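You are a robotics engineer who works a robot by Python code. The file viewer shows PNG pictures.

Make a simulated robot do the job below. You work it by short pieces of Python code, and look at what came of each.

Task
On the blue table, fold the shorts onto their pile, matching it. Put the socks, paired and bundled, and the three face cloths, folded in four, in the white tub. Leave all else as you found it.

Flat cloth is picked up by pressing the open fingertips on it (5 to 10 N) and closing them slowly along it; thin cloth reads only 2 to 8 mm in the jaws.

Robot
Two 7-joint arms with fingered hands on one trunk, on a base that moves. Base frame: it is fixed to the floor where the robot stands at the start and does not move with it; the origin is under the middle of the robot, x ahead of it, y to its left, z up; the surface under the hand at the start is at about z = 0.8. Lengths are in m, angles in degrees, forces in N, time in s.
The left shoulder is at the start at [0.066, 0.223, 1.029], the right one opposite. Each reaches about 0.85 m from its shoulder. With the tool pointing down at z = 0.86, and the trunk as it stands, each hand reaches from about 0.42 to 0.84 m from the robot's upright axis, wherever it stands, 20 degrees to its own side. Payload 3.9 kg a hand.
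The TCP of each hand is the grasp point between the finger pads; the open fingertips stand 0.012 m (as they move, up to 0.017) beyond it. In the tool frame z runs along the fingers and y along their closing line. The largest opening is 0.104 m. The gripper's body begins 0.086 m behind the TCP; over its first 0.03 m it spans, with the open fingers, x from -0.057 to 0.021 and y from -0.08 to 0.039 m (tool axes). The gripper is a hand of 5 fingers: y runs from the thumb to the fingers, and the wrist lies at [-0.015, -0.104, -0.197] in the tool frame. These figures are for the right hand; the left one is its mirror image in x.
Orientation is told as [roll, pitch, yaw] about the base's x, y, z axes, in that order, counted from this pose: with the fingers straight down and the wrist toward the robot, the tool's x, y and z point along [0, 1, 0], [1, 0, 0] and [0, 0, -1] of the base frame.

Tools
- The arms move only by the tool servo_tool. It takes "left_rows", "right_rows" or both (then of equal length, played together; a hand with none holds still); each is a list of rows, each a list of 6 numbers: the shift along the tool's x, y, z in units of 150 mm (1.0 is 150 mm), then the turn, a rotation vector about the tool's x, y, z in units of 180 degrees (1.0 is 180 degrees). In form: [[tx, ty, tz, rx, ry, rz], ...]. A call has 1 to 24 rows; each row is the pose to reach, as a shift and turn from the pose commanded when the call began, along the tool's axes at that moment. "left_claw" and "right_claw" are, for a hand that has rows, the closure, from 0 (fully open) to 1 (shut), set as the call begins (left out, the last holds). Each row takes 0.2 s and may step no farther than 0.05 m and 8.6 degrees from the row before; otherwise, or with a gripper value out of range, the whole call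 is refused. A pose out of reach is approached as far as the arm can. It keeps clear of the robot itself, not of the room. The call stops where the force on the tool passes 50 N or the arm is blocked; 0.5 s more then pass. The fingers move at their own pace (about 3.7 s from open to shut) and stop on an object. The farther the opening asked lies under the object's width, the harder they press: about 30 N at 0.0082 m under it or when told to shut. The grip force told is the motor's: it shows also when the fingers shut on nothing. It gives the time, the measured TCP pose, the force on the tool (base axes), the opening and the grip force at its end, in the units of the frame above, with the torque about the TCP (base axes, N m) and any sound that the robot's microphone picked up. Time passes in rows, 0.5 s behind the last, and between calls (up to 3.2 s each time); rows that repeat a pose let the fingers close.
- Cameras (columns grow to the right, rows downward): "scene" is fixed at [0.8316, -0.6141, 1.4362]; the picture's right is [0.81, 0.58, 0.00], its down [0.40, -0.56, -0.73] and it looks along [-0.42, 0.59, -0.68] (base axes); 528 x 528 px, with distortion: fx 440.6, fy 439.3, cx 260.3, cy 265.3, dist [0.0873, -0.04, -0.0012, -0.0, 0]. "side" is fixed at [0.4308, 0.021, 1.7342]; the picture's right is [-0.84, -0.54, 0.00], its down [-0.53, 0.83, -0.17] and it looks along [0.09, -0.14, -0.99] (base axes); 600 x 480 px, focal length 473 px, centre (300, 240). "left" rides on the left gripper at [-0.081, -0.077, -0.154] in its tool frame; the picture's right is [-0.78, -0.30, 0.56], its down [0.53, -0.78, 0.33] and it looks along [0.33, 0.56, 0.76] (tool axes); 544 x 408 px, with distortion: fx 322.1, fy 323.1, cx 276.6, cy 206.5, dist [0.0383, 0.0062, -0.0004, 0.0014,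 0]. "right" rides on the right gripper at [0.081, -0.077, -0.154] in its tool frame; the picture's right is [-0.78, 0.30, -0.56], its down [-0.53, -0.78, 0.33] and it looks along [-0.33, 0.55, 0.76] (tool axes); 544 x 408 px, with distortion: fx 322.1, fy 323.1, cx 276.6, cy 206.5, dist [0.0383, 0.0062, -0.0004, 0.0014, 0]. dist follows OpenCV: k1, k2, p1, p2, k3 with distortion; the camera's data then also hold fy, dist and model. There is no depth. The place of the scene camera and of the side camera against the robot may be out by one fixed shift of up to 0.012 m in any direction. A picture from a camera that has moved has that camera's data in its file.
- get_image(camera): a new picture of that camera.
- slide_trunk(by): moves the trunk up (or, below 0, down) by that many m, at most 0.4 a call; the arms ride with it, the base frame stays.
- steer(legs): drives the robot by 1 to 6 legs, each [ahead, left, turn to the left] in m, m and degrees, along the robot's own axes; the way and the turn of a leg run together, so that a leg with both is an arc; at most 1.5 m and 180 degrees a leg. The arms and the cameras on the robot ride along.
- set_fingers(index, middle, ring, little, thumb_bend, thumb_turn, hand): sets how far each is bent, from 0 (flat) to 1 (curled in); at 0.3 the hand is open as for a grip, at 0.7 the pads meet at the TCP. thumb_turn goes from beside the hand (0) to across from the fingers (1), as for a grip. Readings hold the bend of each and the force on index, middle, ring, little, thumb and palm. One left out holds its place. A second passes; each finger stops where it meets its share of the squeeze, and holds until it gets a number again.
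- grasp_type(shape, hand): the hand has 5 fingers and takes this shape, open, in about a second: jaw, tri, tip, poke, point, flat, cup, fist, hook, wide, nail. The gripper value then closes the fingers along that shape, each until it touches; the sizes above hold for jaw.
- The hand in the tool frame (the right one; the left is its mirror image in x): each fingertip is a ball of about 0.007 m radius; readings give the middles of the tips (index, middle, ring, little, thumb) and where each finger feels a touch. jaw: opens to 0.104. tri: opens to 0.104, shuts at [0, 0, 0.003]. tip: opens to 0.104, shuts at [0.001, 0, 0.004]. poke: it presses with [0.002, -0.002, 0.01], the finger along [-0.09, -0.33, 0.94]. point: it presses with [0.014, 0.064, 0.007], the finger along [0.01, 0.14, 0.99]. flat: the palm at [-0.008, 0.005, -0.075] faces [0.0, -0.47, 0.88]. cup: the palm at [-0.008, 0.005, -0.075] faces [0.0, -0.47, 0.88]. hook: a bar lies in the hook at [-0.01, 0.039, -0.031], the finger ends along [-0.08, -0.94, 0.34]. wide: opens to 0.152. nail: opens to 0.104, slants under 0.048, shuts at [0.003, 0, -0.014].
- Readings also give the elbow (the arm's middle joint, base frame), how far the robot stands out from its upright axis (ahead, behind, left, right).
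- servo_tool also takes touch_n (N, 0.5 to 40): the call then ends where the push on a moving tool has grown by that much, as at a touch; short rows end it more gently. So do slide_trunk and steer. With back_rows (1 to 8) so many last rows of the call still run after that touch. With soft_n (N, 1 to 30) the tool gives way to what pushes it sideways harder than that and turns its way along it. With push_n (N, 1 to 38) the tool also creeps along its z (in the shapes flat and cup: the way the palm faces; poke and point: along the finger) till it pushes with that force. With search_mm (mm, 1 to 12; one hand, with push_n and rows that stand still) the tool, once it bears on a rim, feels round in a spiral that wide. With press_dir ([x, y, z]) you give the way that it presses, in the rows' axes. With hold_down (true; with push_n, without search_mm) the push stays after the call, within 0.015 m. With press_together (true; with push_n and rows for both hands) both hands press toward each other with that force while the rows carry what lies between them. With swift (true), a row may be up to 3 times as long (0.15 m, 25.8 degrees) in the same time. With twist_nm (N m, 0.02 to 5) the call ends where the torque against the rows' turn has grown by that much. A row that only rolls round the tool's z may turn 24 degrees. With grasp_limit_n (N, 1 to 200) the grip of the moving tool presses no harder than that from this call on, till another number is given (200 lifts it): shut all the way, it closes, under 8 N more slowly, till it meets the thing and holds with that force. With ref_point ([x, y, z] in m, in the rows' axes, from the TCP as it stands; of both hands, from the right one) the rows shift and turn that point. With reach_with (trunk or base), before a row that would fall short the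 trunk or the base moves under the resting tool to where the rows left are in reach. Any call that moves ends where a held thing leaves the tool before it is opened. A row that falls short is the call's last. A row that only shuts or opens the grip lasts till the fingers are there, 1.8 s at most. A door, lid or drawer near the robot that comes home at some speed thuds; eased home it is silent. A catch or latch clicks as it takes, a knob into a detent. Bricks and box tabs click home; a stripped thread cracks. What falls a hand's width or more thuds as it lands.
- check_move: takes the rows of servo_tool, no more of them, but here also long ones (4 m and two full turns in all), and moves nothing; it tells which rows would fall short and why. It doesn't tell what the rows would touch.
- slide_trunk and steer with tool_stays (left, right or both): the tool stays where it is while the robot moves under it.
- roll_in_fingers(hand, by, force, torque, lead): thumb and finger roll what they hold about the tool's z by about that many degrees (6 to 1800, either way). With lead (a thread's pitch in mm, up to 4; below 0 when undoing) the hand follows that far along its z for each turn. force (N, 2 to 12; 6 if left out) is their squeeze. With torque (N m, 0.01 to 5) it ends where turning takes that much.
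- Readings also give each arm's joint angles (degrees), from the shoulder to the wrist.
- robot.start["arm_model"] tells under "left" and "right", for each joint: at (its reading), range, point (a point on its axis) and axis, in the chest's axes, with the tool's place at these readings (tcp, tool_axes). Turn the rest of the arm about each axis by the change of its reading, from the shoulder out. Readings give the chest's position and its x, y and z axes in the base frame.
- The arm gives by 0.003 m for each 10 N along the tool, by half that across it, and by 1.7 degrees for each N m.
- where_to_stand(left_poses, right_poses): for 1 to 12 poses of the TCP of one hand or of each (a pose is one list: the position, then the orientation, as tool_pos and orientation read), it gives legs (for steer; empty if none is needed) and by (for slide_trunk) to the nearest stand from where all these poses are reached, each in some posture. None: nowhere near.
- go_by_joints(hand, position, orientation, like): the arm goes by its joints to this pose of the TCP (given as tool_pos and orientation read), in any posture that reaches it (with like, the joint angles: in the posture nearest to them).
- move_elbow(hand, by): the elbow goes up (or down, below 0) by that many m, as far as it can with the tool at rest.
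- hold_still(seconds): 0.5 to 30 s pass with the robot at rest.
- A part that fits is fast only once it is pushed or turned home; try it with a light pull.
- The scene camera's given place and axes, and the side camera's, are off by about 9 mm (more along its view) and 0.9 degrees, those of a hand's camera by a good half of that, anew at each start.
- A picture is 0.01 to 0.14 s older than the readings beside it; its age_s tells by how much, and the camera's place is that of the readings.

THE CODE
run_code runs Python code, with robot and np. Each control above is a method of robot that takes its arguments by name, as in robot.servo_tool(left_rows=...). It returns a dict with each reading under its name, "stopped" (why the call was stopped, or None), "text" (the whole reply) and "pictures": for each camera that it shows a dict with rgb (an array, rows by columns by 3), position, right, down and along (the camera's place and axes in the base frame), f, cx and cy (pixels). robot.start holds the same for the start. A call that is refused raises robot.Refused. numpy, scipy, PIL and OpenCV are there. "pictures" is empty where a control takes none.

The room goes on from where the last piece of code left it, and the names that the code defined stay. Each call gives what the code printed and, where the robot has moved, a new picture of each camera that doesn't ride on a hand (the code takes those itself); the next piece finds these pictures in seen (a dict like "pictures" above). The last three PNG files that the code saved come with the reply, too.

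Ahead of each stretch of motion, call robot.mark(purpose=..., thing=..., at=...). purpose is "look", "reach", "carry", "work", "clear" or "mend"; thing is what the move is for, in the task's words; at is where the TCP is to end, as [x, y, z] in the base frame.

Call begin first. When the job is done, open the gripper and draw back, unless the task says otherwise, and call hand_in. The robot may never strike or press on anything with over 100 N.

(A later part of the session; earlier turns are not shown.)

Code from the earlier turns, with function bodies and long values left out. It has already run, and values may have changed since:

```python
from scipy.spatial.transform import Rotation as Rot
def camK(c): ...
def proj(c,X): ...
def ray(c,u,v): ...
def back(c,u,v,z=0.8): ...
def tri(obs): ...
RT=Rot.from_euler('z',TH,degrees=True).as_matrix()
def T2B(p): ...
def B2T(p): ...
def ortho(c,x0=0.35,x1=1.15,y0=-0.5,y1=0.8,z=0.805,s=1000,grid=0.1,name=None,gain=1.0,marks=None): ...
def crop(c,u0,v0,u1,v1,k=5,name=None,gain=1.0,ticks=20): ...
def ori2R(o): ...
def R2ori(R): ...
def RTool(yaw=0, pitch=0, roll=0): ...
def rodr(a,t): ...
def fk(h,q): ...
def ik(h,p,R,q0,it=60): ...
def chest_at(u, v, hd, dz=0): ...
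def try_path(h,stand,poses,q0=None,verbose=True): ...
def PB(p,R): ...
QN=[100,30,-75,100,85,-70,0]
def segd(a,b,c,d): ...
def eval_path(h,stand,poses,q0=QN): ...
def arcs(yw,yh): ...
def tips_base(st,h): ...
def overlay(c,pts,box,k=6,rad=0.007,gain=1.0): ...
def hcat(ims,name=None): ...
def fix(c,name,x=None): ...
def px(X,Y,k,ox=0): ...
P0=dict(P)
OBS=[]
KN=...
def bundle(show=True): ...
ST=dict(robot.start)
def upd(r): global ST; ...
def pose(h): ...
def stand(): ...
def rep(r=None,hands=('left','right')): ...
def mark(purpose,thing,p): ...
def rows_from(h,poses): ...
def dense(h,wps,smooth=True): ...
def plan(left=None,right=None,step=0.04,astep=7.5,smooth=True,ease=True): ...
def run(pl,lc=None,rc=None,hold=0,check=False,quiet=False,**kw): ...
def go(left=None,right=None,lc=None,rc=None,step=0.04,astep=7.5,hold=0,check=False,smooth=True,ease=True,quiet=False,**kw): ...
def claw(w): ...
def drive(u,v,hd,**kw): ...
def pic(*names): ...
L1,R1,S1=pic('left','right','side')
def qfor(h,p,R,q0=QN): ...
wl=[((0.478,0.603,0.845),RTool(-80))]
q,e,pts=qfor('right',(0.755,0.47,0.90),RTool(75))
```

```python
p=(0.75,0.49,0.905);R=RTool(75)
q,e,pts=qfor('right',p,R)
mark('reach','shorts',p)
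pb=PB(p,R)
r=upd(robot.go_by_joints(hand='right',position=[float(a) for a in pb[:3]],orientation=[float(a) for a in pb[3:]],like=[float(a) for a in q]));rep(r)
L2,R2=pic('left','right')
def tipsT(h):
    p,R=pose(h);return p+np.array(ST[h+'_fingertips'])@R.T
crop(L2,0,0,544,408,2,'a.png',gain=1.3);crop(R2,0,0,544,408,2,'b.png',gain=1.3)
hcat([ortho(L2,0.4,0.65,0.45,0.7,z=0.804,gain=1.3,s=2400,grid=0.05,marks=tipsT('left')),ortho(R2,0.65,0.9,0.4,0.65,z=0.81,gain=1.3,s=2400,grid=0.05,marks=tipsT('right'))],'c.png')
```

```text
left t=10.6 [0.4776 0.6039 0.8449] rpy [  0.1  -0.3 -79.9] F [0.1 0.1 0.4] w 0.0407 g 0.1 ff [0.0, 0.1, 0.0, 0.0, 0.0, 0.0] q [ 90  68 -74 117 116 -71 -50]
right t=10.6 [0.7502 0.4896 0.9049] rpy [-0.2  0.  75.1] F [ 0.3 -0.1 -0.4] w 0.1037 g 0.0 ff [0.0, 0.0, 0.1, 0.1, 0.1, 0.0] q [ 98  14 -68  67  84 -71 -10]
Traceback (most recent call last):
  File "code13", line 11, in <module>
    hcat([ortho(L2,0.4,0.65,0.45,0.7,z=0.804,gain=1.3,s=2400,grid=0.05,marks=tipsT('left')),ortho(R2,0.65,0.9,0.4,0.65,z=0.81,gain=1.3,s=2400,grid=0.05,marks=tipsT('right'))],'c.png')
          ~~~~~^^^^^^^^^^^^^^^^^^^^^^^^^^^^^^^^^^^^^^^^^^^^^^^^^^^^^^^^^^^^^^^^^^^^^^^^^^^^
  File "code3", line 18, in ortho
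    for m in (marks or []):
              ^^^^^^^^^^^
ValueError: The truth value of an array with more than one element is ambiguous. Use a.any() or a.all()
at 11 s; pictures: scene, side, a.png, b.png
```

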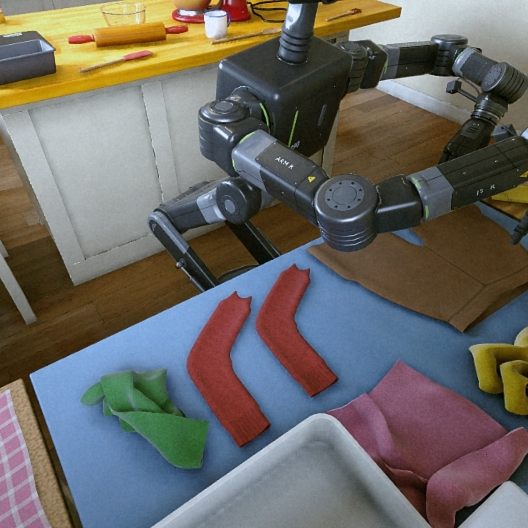

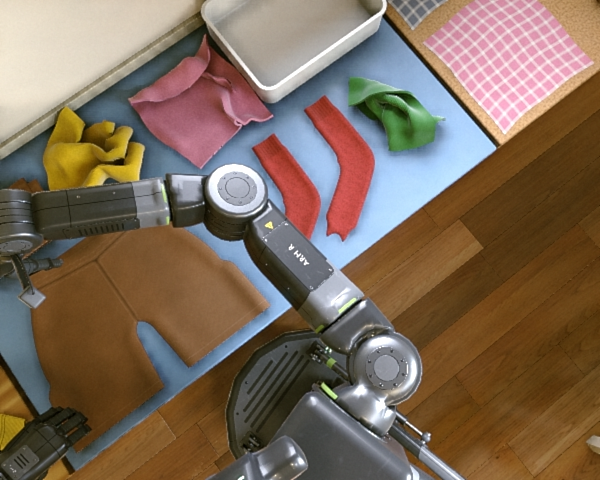

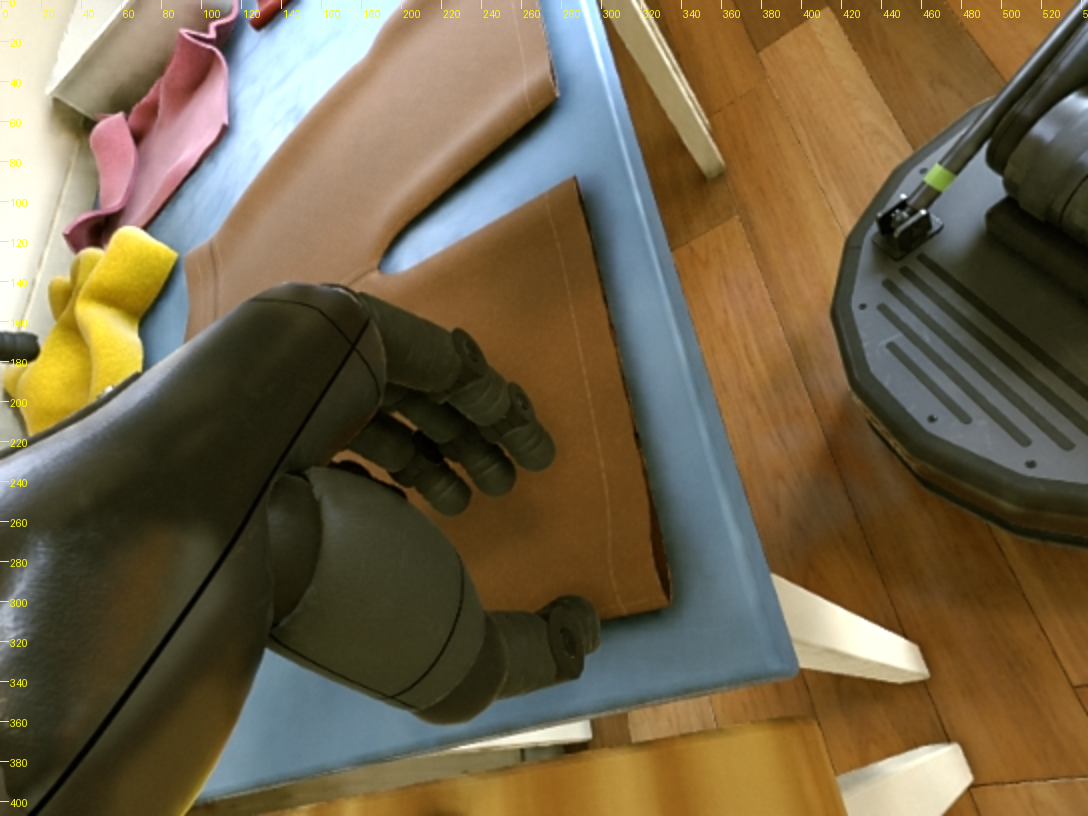

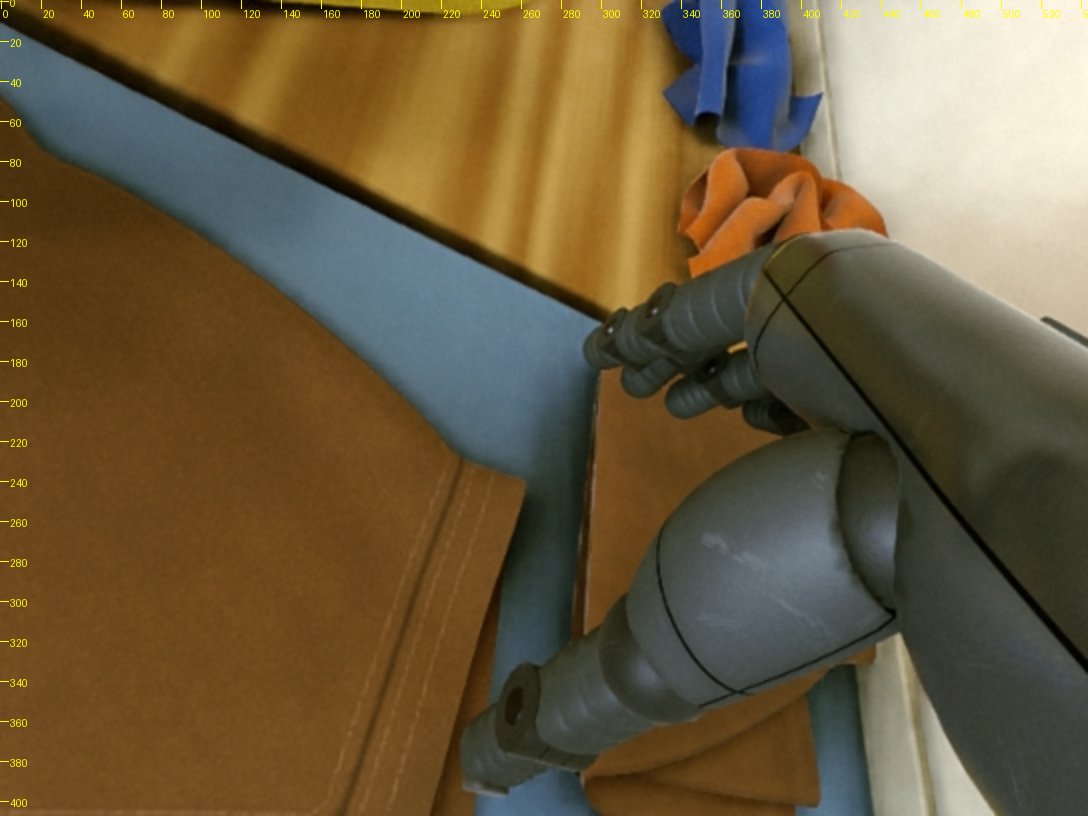

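```python
OBS[:]=[o for o in OBS if not (o[1] is R1 and o[2] in('wr','cBl'))]
for k,v in dict(hll=(669,603),hli=(576,177),hri=(557,98),tc=(797,672),cr=(378,268)).items():OBS.append(('left',L2,k,*px(*v,2),1.5))
for k,v in dict(wl=(525,481),Pl1=(819,806),Pwr=(876,661)).items():OBS.append(('right',R2,k,*px(*v,2),1.5))
tl=tips_base(ST,'left')
for i,uv in [(0,(535,450)),(1,(493,474)),(2,(450,494))]:KN.append(('left',L2,tl[i],*px(*uv,2),3))
X=bundle()
for o in OBS:
    e=proj(fix(o[1],o[0]),X[o[2]])[0]-o[3:5]
    if np.abs(e).max()>2.5:print(o[0],o[2],np.round(e,1))
hcat([ortho(fix(L2,'left'),0.4,0.65,0.45,0.7,z=0.804,gain=1.3,s=2400,grid=0.05,marks=list(tipsT('left'))),ortho(fix(R2,'right'),0.65,0.9,0.4,0.65,z=0.812,gain=1.3,s=2400,grid=0.05)],'c.png')
```

```text
side [1.7 6.6 4.3] [-0.48 -0.35  0.01]
scene [-9.   4.9 -1.1] [-0.05 -0.06 -0.63]
left [ 3.1 -0.3 -1.6] [ 0.26 -0.44  0.51]
right [-2.3  6.2 13.7] [0.44 0.52 0.09]
rms 0.5997681754647652
Pl1 [0.9552 0.4221 0.8215]
Pl2 [0.9389 0.4044 0.8198]
Pnl [0.817  0.6113 0.8236]
Pnr [0.8191 0.4275 0.8228]
Pwl [1.0211 0.6261 0.8191]
Pwr [1.0128 0.4918 0.8212]
cAl [0.7316 0.0216 0.8094]
cAr [ 0.7301 -0.0322  0.8043]
cBl [ 0.7329 -0.1144  0.81  ]
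cBr [ 0.7323 -0.1681  0.8062]
cr [0.5856 0.4048 0.8011]
hli [0.4554 0.436  0.8041]
hll [0.4579 0.6265 0.8067]
hri [0.4559 0.3775 0.8033]
hrr [0.4542 0.1857 0.8075]
jn [0.7348 0.4032 0.8025]
pk [0.7612 0.1317 0.8042]
pr [ 0.7616 -0.0547  0.8086]
tAf [0.4994 0.1583 0.8013]
tAn [0.47   0.1409 0.8027]
tBf [0.494  0.0139 0.8011]
tBn [ 0.4655 -0.0043  0.803 ]
tc [0.4321 0.6513 0.7934]
wl [0.7846 0.5326 0.8172]
wr [0.7859 0.2679 0.8059]
yl [0.8447 0.4097 0.8022]
at 11 s; pictures: c.png
```

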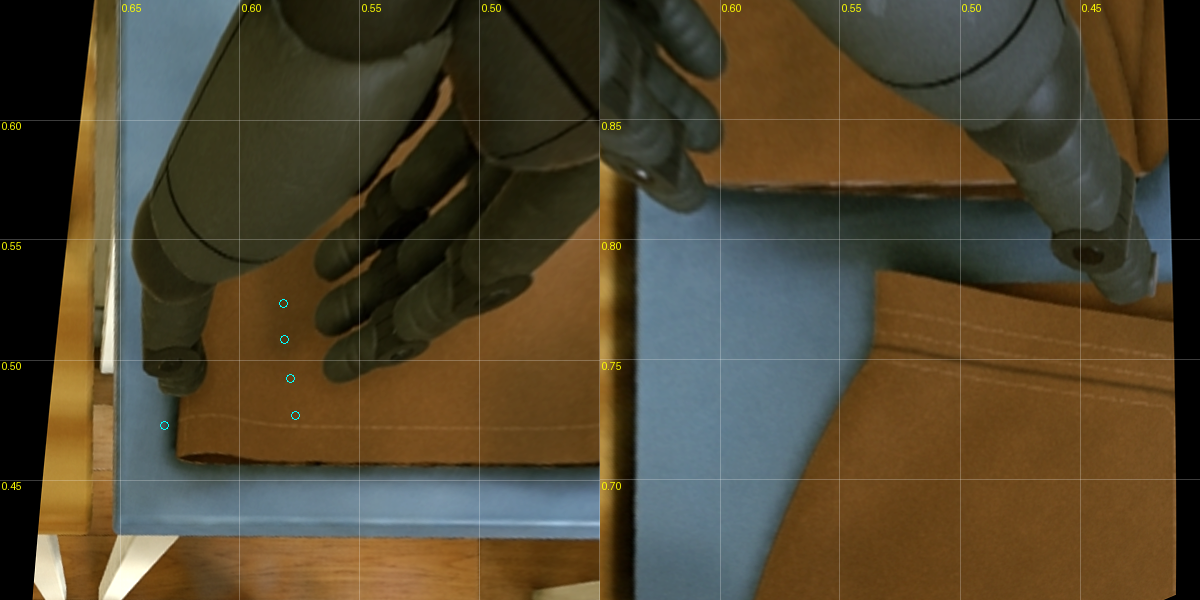

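```python
mark('reach','shorts',(0.757,0.508,0.81))
r=go(left=[((0.478,0.599,0.835),RTool(-82)),((0.478,0.598,0.816),RTool(-82))],right=[((0.757,0.508,0.86),RTool(80)),((0.757,0.508,0.816),RTool(80))],rc=claw(0.04),step=0.011)
def still(hands,n=3,**kw):
    a={h+'_rows':[[0.]*6]*n for h in hands}
    r=upd(robot.servo_tool(**a,**kw));rep(r,hands);return r
r=still(('left','right'),6,push_n=7)
L,R_=pic('left','right')
hcat([crop(L,150,120,400,370,3,gain=1.4),crop(R_,150,120,400,370,3,gain=1.4)],'a.png')
```

```text
> left joints allow a turn about the tool's z of: [150.0, -80.0]
  > right joints allow a turn about the tool's z of: [130.0, -30.0]
left t=13.7 [0.4768 0.598  0.8165] rpy [  0.    0.1 -82.2] F [0.3 0.2 0. ] w 0.0407 g 0.1 ff [0.0, 0.1, 0.0, 0.0, 0.1, 0.1] q [ 87  67 -76 117 114 -69 -52]
right t=13.7 [0.7565 0.5085 0.8161] rpy [ 0.3 -0.2 79.7] F [ 0.4  0.4 -0.1] w 0.0403 g 0.1 ff [0.1, 0.1, 0.0, 0.1, 0.0, 0.0] q [ 89  10 -69  60  83 -65 -20]
  > left joints allow a turn about the tool's z of: [150.0, -80.0]
  > right joints allow a turn about the tool's z of: [130.0, -30.0]
left t=15.5 [0.4771 0.5964 0.8133] rpy [  0.2  -0.4 -82.2] F [-0.3  1.4  8.3] w 0.0395 g 0.0 ff [0.0, 0.0, 0.0, 0.0, 0.1, 0.0] q [ 86  67 -76 117 114 -69 -53]
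right t=15.5 [0.7567 0.5088 0.8137] rpy [ 0.2 -0.4 79.7] F [ 1.2 -0.1  7.8] w 0.0391 g 0.1 ff [0.0, 0.2, 0.0, 0.0, 0.1, 0.1] q [ 89  10 -69  60  82 -64 -21]
at 15 s; pictures: scene, side, a.png
```

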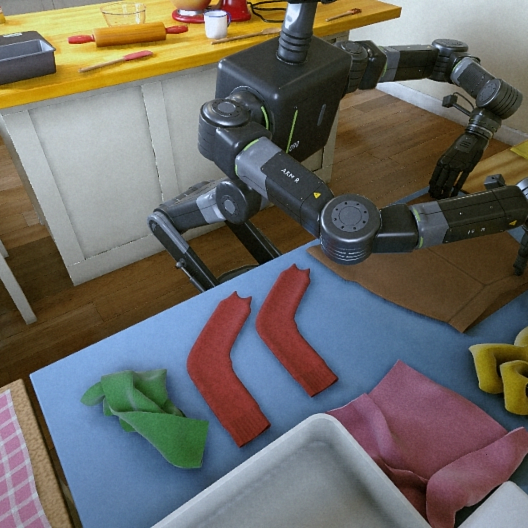

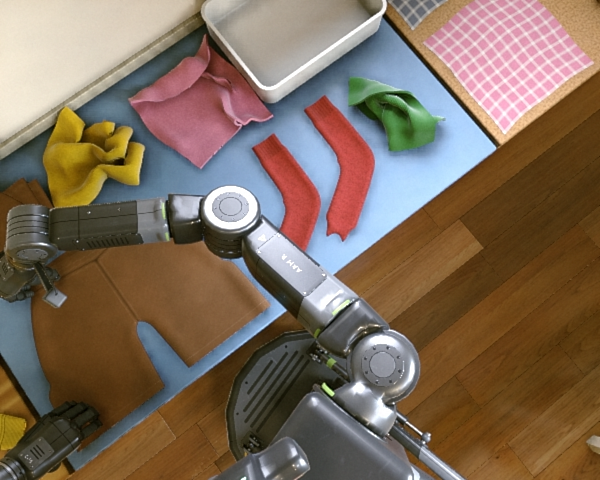

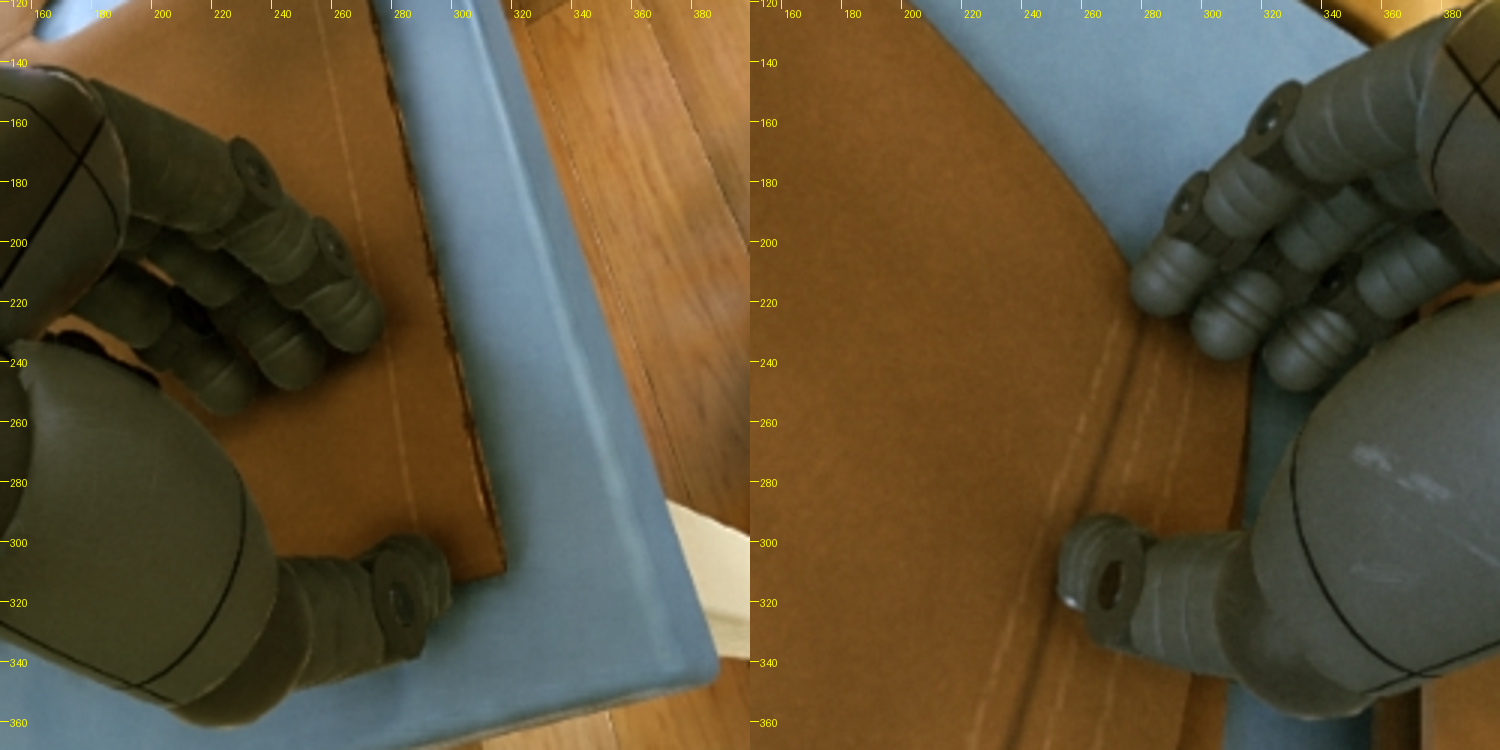

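```python
def pinch(sh,n=7,hold=4,push=7,**kw):
    pl={}
    for h,d in sh.items():
        p,R=pose(h);pl[h]=[(p+np.array(d)*(i+1)/n,R) for i in range(n)]
    if push:kw['push_n']=push
    return run(pl,lc=1 if 'left' in sh else None,rc=1 if 'right' in sh else None,hold=hold,**kw)
mark('reach','shorts',(0.757,0.495,0.813))
r=pinch({'left':(0.002,-0.014,0),'right':(-0.002,-0.014,0)})
def hands(name='a.png',gain=1.4):
    L,R_=pic('left','right')
    hcat([crop(L,130,90,430,400,2,gain=gain).resize((750,775)),crop(R_,120,90,420,400,2,gain=gain).resize((750,775))],name);return L,R_
L,R_=hands()
```

```text
> left joints allow a turn about the tool's z of: [160.0, -70.0]
  > right joints allow a turn about the tool's z of: [130.0, -40.0]
left t=18.2 [0.4787 0.5831 0.8147] rpy [  0.1  -0.1 -82.3] F [-0.2 -0.4  6.8] w 0.0 g 29.9 ff [0.1, 0.0, 0.1, 0.0, 0.0, 0.0] q [ 87  65 -76 118 112 -68 -50]
right t=18.2 [0.7533 0.495  0.8153] rpy [ 0.4 -0.4 79.7] F [-0.6  1.1  6.4] w 0.0 g 29.9 ff [0.0, 0.0, 0.1, 0.0, 0.1, 0.0] q [ 88  13 -68  64  82 -65 -20]
at 18 s; pictures: scene, side, a.png
```

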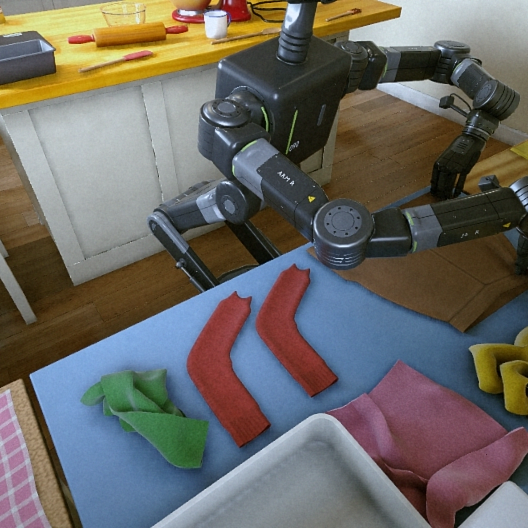

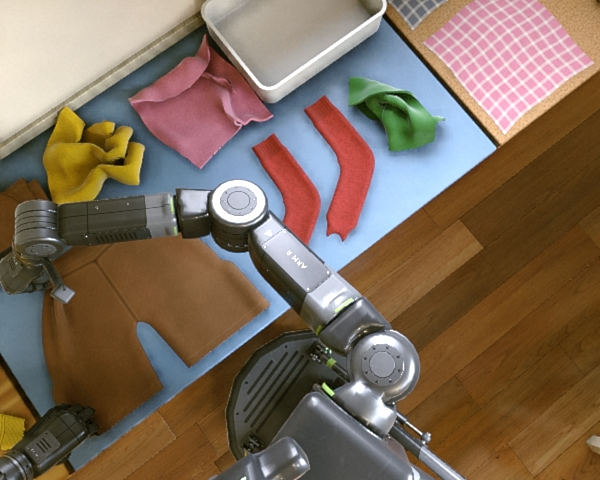

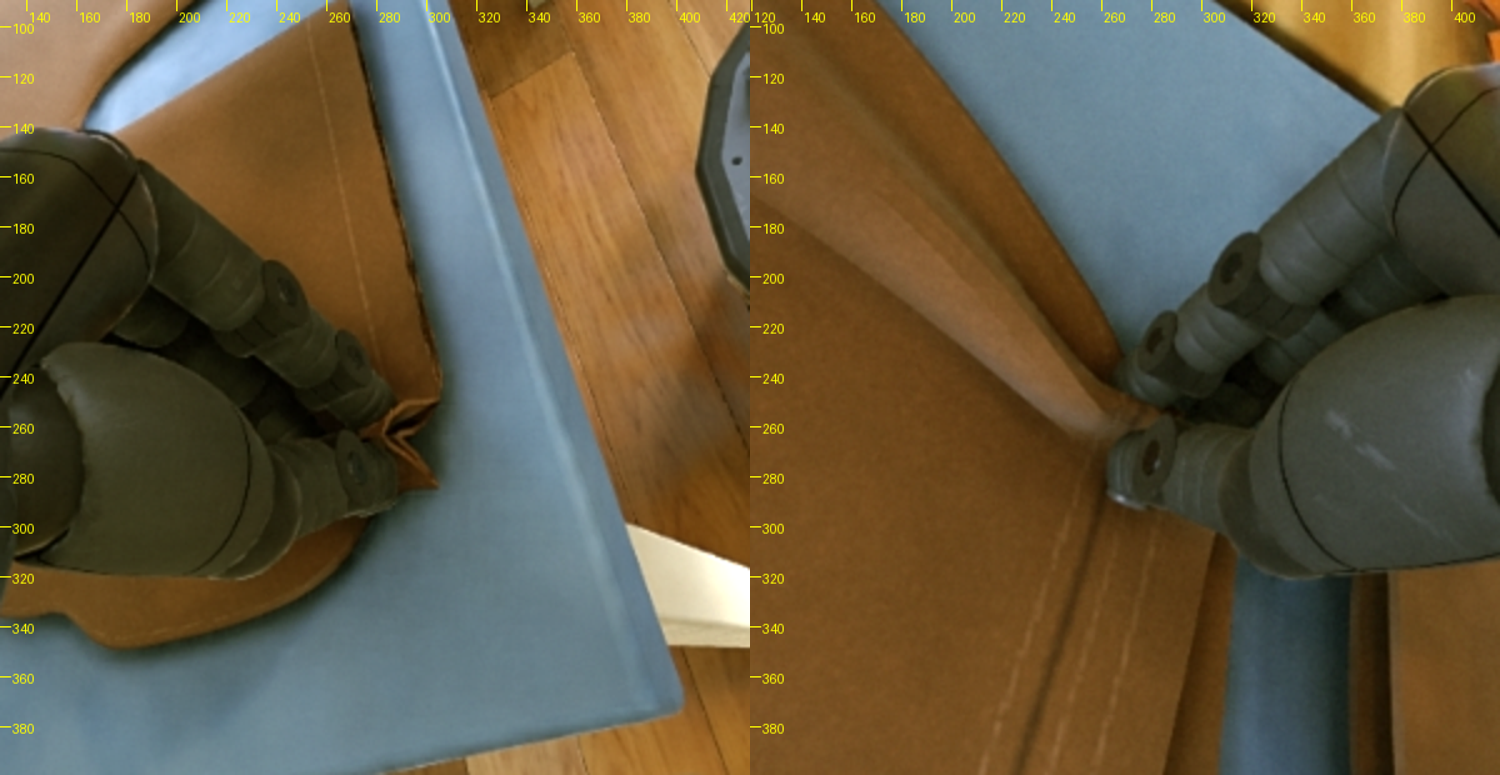

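```python
def arc(h,vc,r,angs,R=None,zb=0.812,u=None):
    p,_=pose(h);u=p[0] if u is None else u
    return [((u,vc+r*np.cos(np.radians(a)),zb+r*np.sin(np.radians(a))),R) for a in angs]
mark('work','shorts',(0.755,0.40,0.89))
wl=arc('left',0.405,0.168,(25,55,90));wr=arc('right',0.405,0.083,(25,55,90))
r=go(left=wl,right=wr,step=0.025)
L,R_=pic('left','right')
crop(L,0,0,544,408,2,'a.png',gain=1.3);crop(R_,0,0,544,408,2,'b.png',gain=1.3)
```

```text
> left joints allow a turn about the tool's z of: [160.0, -210.0]
  > right joints allow a turn about the tool's z of: [170.0, -60.0]
left t=21.6 [0.4804 0.4035 0.9759] rpy [  0.1   0.1 -82.3] F [0.4 0.3 0.1] w 0.0 g 29.6 ff [0.0, 0.0, 0.0, 0.0, 0.1, 0.0] q [110  36 -71 119 115 -71 -10]
right t=21.6 [0.7546 0.4046 0.8907] rpy [ 0.4 -0.3 79.7] F [-0.4  0.2 -0.2] w 0.0 g 30.5 ff [0.0, 0.0, 0.1, 0.0, 0.0, 0.0] q [ 92  26 -64  76  88 -74 -18]
at 22 s; pictures: scene, side, a.png, b.png
```

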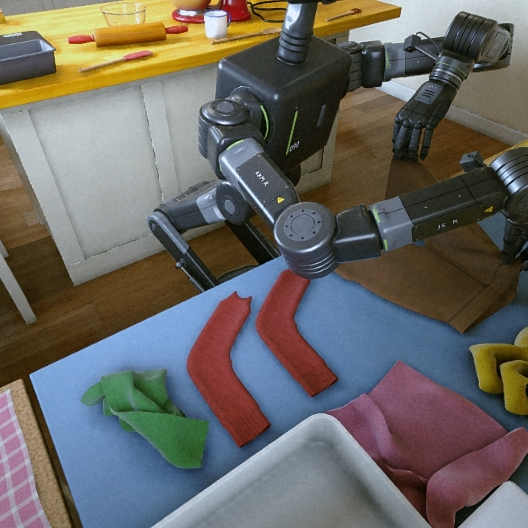

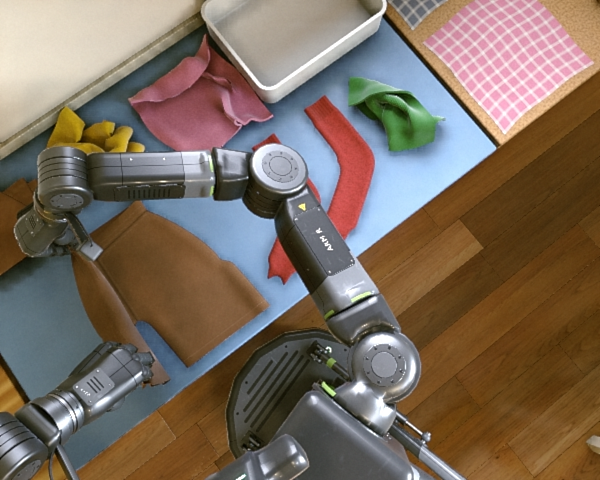

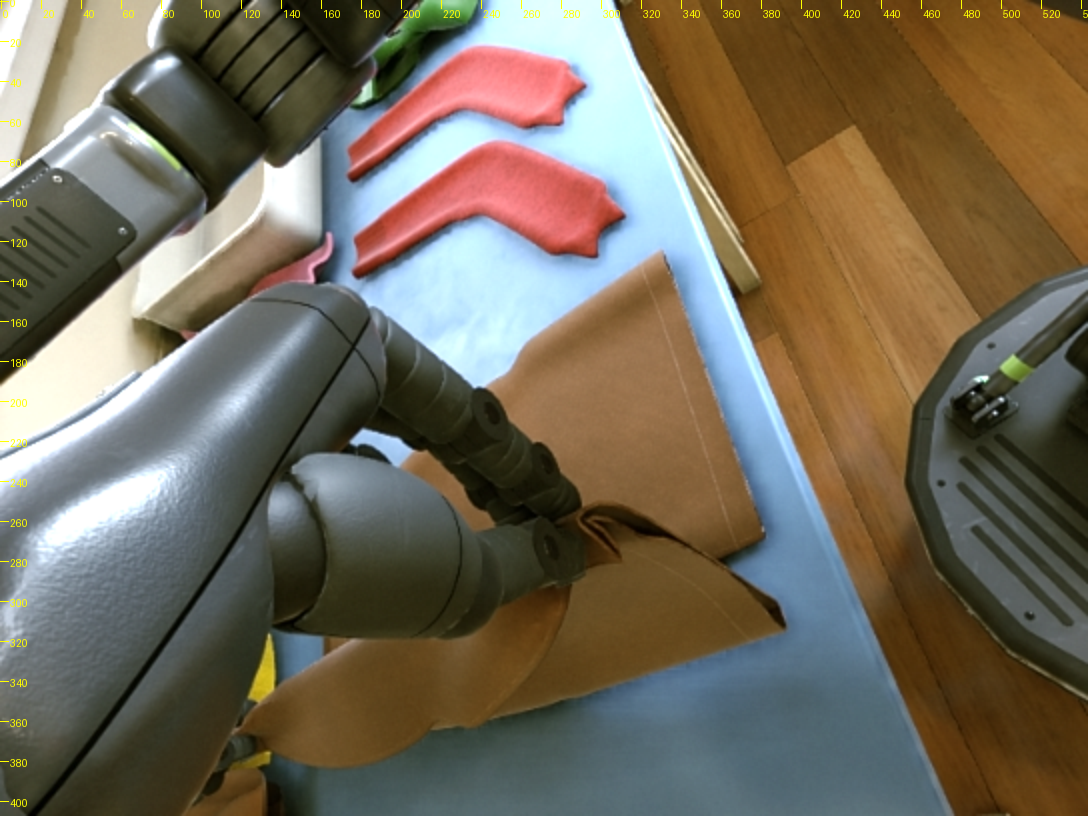

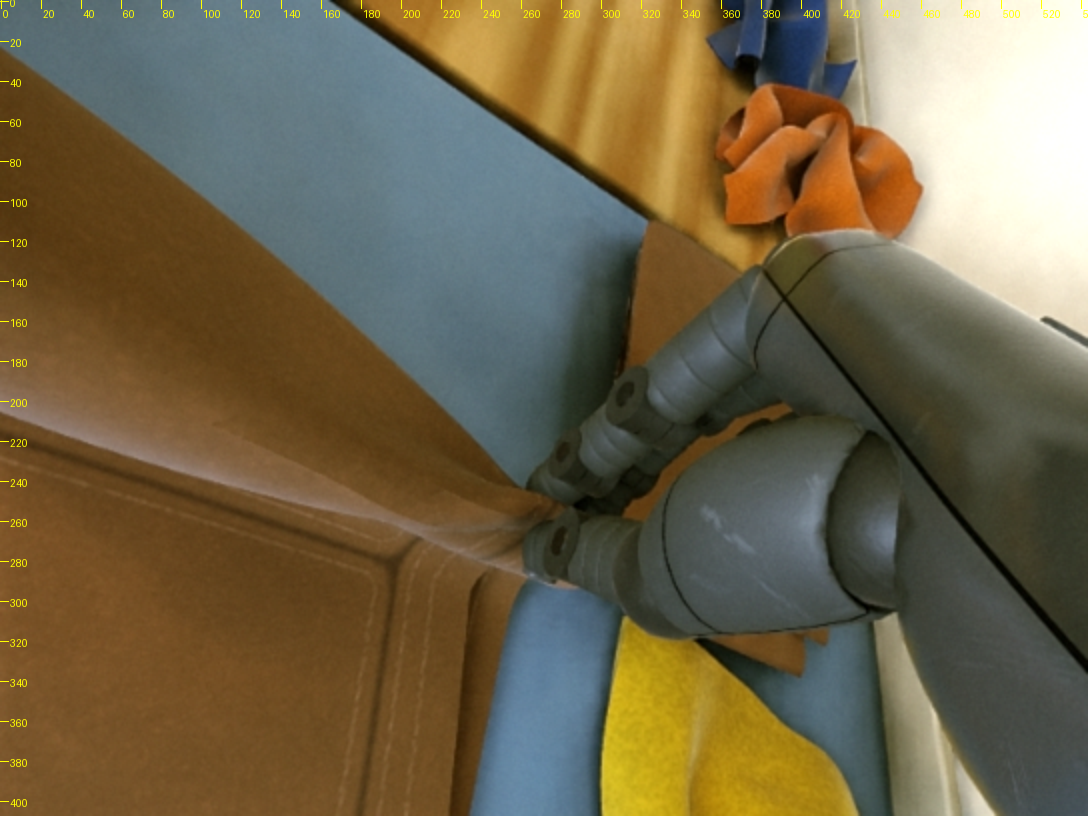

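```python
def tilt(R,a,ax='x'): return Rot.from_euler(ax,a,degrees=True).as_matrix()@R
Rl=pose('left')[1];Rr=pose('right')[1]
def mk(al,ar,yl):
    wl=[((0.478,0.405+0.165*np.cos(np.radians(a)),0.812+0.16*np.sin(np.radians(a))),tilt(RTool(-82+(yl+82)*f),al*f)) for a,f in((120,.35),(150,.75),(174,1))]
    wr=[((0.754,0.405+0.08*np.cos(np.radians(a)),0.812+0.078*np.sin(np.radians(a))),tilt(Rr,ar*f)) for a,f in((120,.35),(145,.75),(167,1))]
    return wl,wr
for al,yl in((25,-82),(15,-82),(25,-70)):
    wl,wr=mk(al,25,yl);print(al,yl);go(left=wl,right=wr,step=0.025,check=True)
    q,e,pts=qfor('left',*wl[-1],ST['left_joint angles']);print(np.round(q),e,np.round(pts[3:6],2))
q,e,pts=qfor('right',*wr[-1],ST['right_joint angles']);print(np.round(q),e,np.round(pts[3:6],2))
```

```text
25 -82
every row is in reach
left fingertips at the last pose, as now bent (base frame): [[0.524, 0.064, 0.82], [0.538, 0.062, 0.823], [0.558, 0.062, 0.829], [0.571, 0.051, 0.841], [0.532, 0.076, 0.828]]
right fingertips at the last pose, as now bent (base frame): [[0.817, 0.063, 0.828], [0.832, 0.056, 0.827], [0.846, 0.041, 0.828], [0.857, 0.029, 0.838], [0.816, 0.048, 0.822]]
[109.  -8. -91. 102.  91. -75.  12.] 2.152871171225805e-16 [[0.48 0.56 1.07]
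 [0.49 0.46 1.06]
 [0.48 0.25 1.05]]
15 -82
every row is in reach
left fingertips at the last pose, as now bent (base frame): [[0.524, 0.063, 0.821], [0.538, 0.062, 0.823], [0.558, 0.062, 0.828], [0.571, 0.053, 0.841], [0.532, 0.076, 0.826]]
right fingertips at the last pose, as now bent (base frame): [[0.817, 0.063, 0.828], [0.832, 0.056, 0.827], [0.846, 0.041, 0.828], [0.857, 0.029, 0.838], [0.816, 0.048, 0.822]]
[104.  -1. -89. 107.  86. -69.  12.] 1.370376080237e-16 [[0.48 0.59 1.05]
 [0.49 0.5  1.05]
 [0.48 0.29 1.05]]
25 -70
every row is in reach
left fingertips at the last pose, as now bent (base frame): [[0.526, 0.063, 0.82], [0.539, 0.064, 0.823], [0.559, 0.067, 0.831], [0.572, 0.059, 0.844], [0.53, 0.076, 0.827]]
right fingertips at the last pose, as now bent (base frame): [[0.817, 0.063, 0.828], [0.832, 0.056, 0.827], [0.846, 0.041, 0.828], [0.857, 0.029, 0.838], [0.816, 0.048, 0.822]]
[111.  -9. -93. 105.  85. -75.  28.] 1.6162065184784372e-16 [[0.48 0.55 1.08]
 [0.48 0.45 1.07]
 [0.46 0.25 1.05]]
[ 64.  42. -42.  87. 102. -58. -40.] 2.9015660562284077e-16 [[ 0.53 -0.04  0.89]
 [ 0.61  0.01  0.9 ]
 [ 0.75  0.15  0.96]]
at 22 s; pictures: scene, side
```

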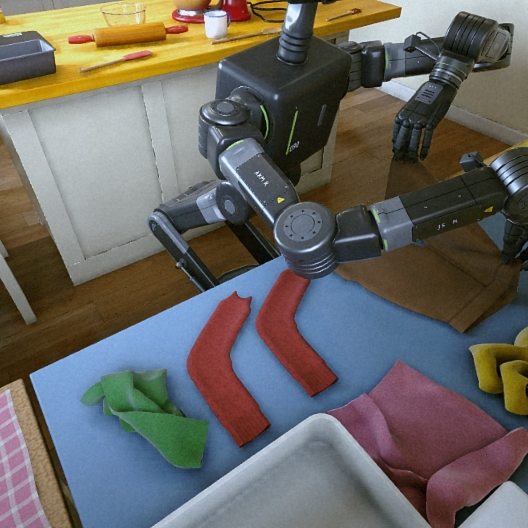

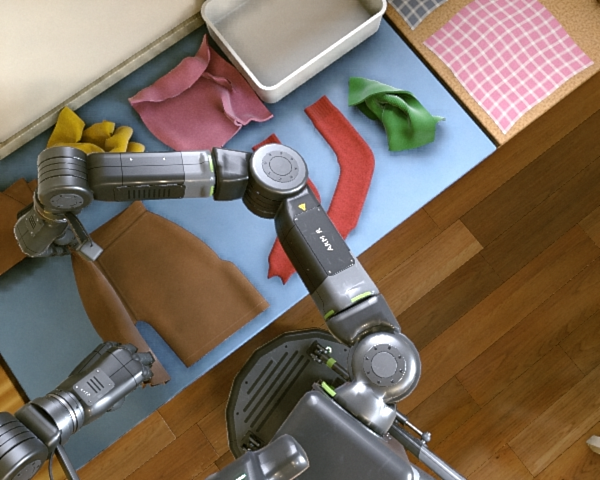

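```python
print(B2T(ST['right_elbow']),B2T(ST['left_elbow']))
wl,wr=mk(22,16,-82)
mark('work','shorts',wr[-1][0])
r=go(left=wl,right=wr,step=0.025)
print(B2T(ST['right_elbow']),B2T(ST['left_elbow']))
L,R_=pic('left','right')
crop(L,0,0,544,408,2,'a.png',gain=1.3);crop(R_,0,0,544,408,2,'b.png',gain=1.3)
ortho(pic('side'),0.42,0.82,0.1,0.6,z=0.808,s=2000,grid=0.05,name='c.png')
```

```text
[0.59278151 0.05610779 0.992     ] [0.37163297 0.77461341 1.078     ]
  > left joints allow a turn about the tool's z of: [80.0, -60.0]
  > right joints allow a turn about the tool's z of: [200.0, -130.0]
left t=25.4 [0.4784 0.242  0.8277] rpy [  3.2  22.  -81.1] F [ 0.5 -0.2  1.4] w 0.0 g 29.7 ff [0.1, 0.0, 0.0, 0.1, 0.1, 0.0] q [112  -6 -94 104  93 -68  12]
right t=25.4 [0.7548 0.3278 0.8306] rpy [  3.2 -15.8  79.5] F [-0.4  0.1  0. ] w 0.0 g 29.4 ff [0.0, 0.0, 0.0, 0.1, 0.0, 0.0] q [ 74  43 -54  87  98 -60 -33]
[ 0.54557042 -0.04045883  0.9239    ] [0.47458458 0.56717676 1.087     ]
at 25 s; pictures: scene, side, a.png, b.png, c.png
```

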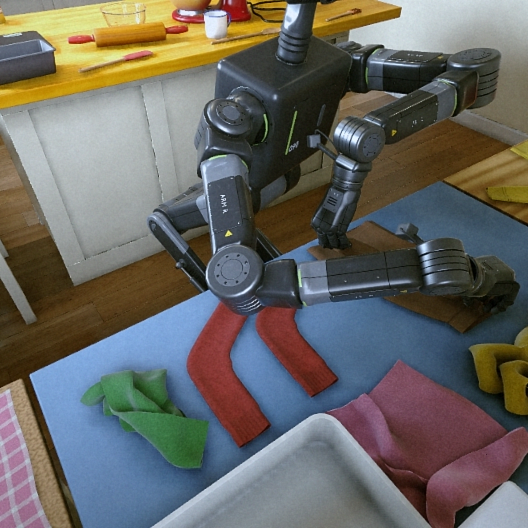

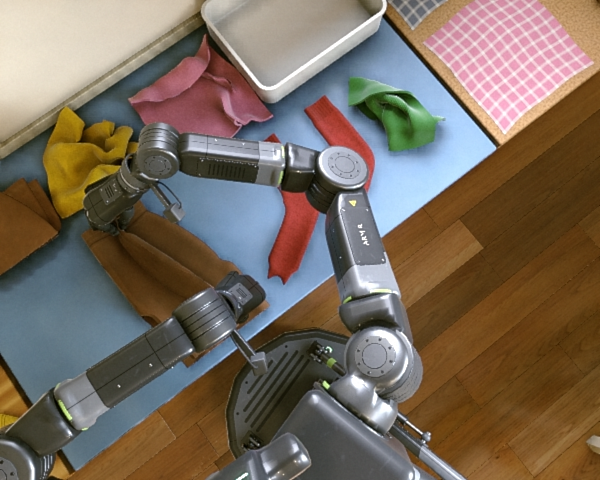

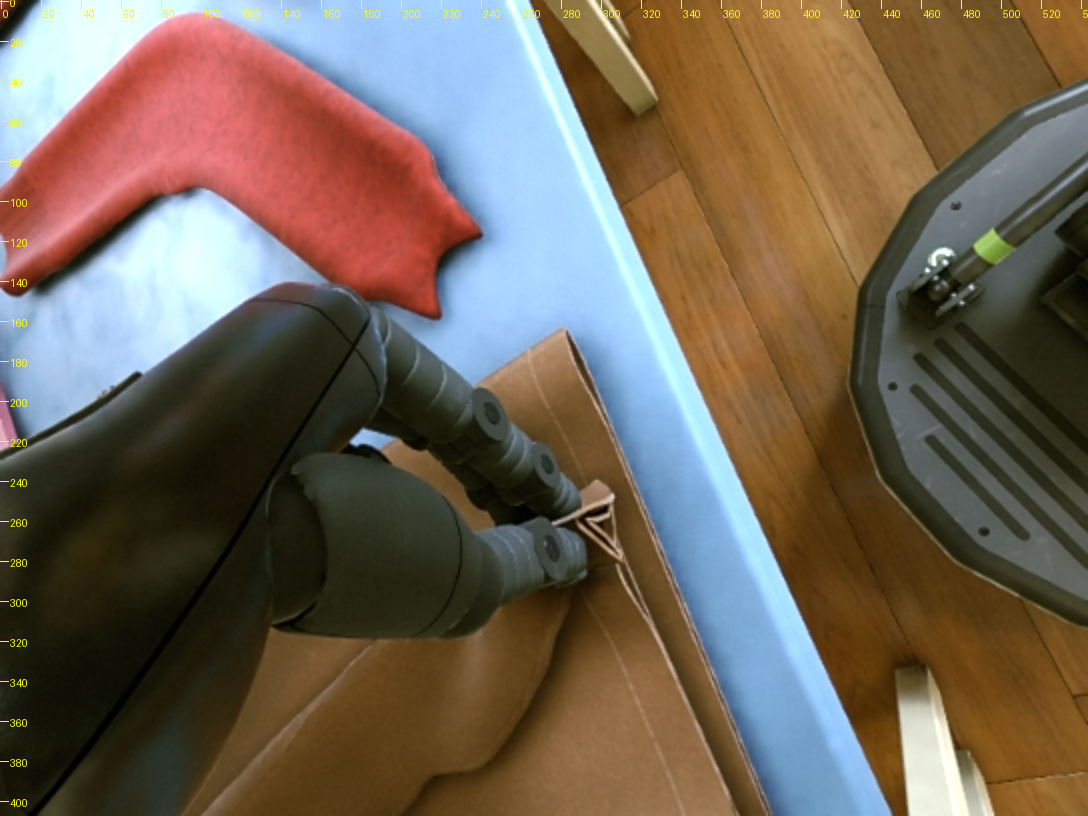

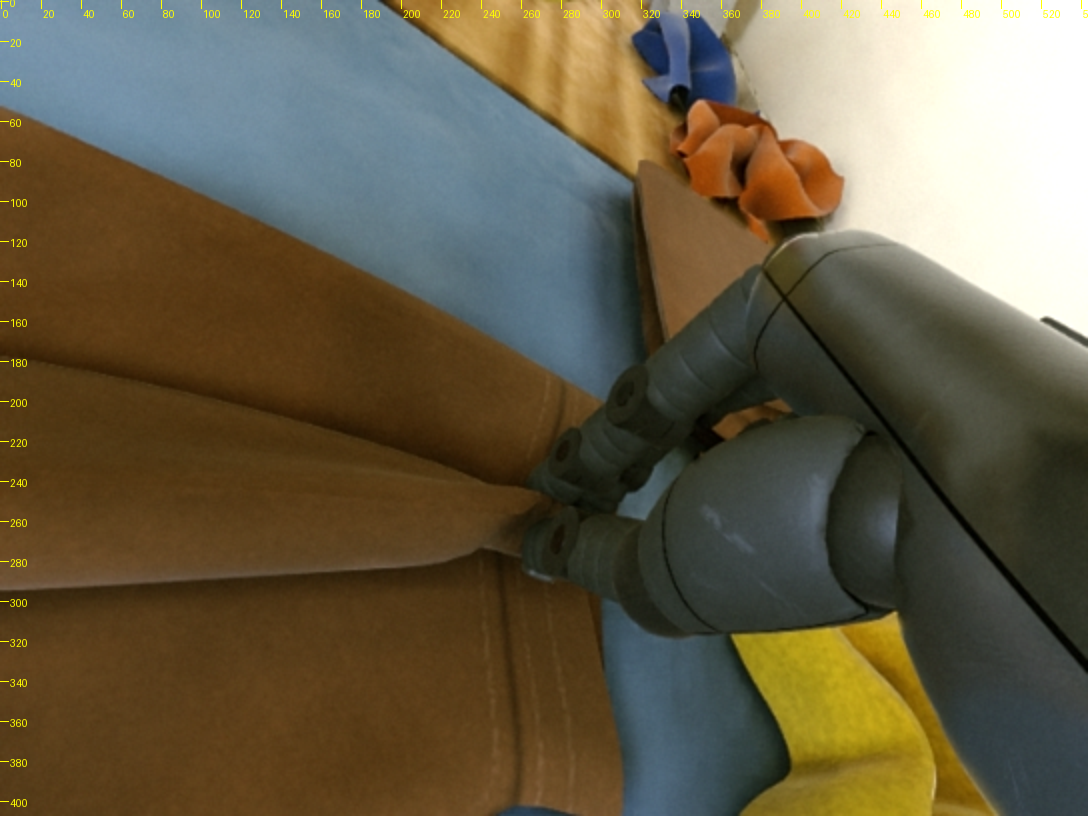

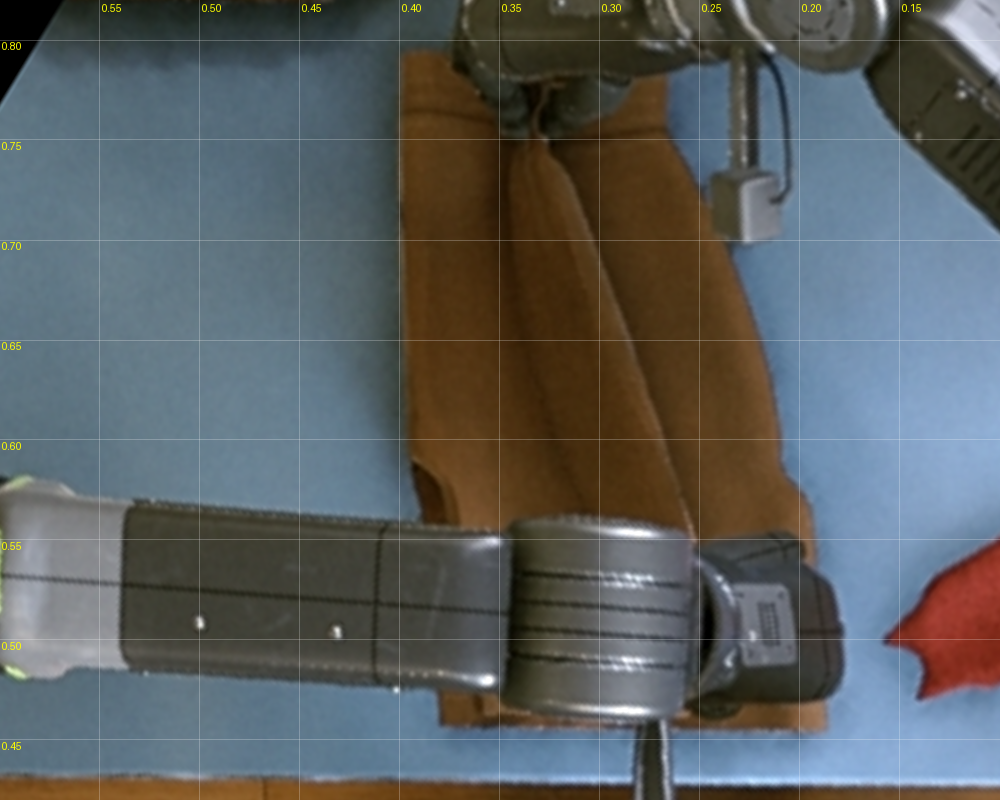

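```python
pl_,Rl=pose('left');pr_,Rr=pose('right')
mark('clear','shorts',pr_+[0,-0.028,0])
pl={'left':[(pl_+[-0.006*min(1,(i+1)/2),-0.0028*(i+1),0],Rl) for i in range(10)],'right':[(pr_+[0,-0.0028*(i+1),0],Rr) for i in range(10)]}
r=run(pl,lc=claw(0.05),rc=claw(0.05))
L,R_=hands()
ortho(pic('side'),0.42,0.82,0.1,0.6,z=0.808,s=2000,grid=0.05,name='c.png')
```

```text
> left joints allow a turn about the tool's z of: [60.0, -50.0]
  > right joints allow a turn about the tool's z of: [200.0, -130.0]
left t=27.7 [0.4727 0.2142 0.8276] rpy [  3.2  22.1 -81.1] F [0.2 0.1 0.3] w 0.0505 g 0.1 ff [0.0, 0.0, 0.0, 0.0, 0.1, 0.0] q [109 -10 -91 101  90 -72  14]
right t=27.7 [0.7547 0.2992 0.8298] rpy [  3.2 -15.8  79.4] F [0.3 0.3 0.3] w 0.0505 g 0.0 ff [0.0, 0.0, 0.0, 0.0, 0.1, 0.1] q [ 72  46 -52  88 100 -61 -36]
at 28 s; pictures: scene, side, a.png, c.png
```

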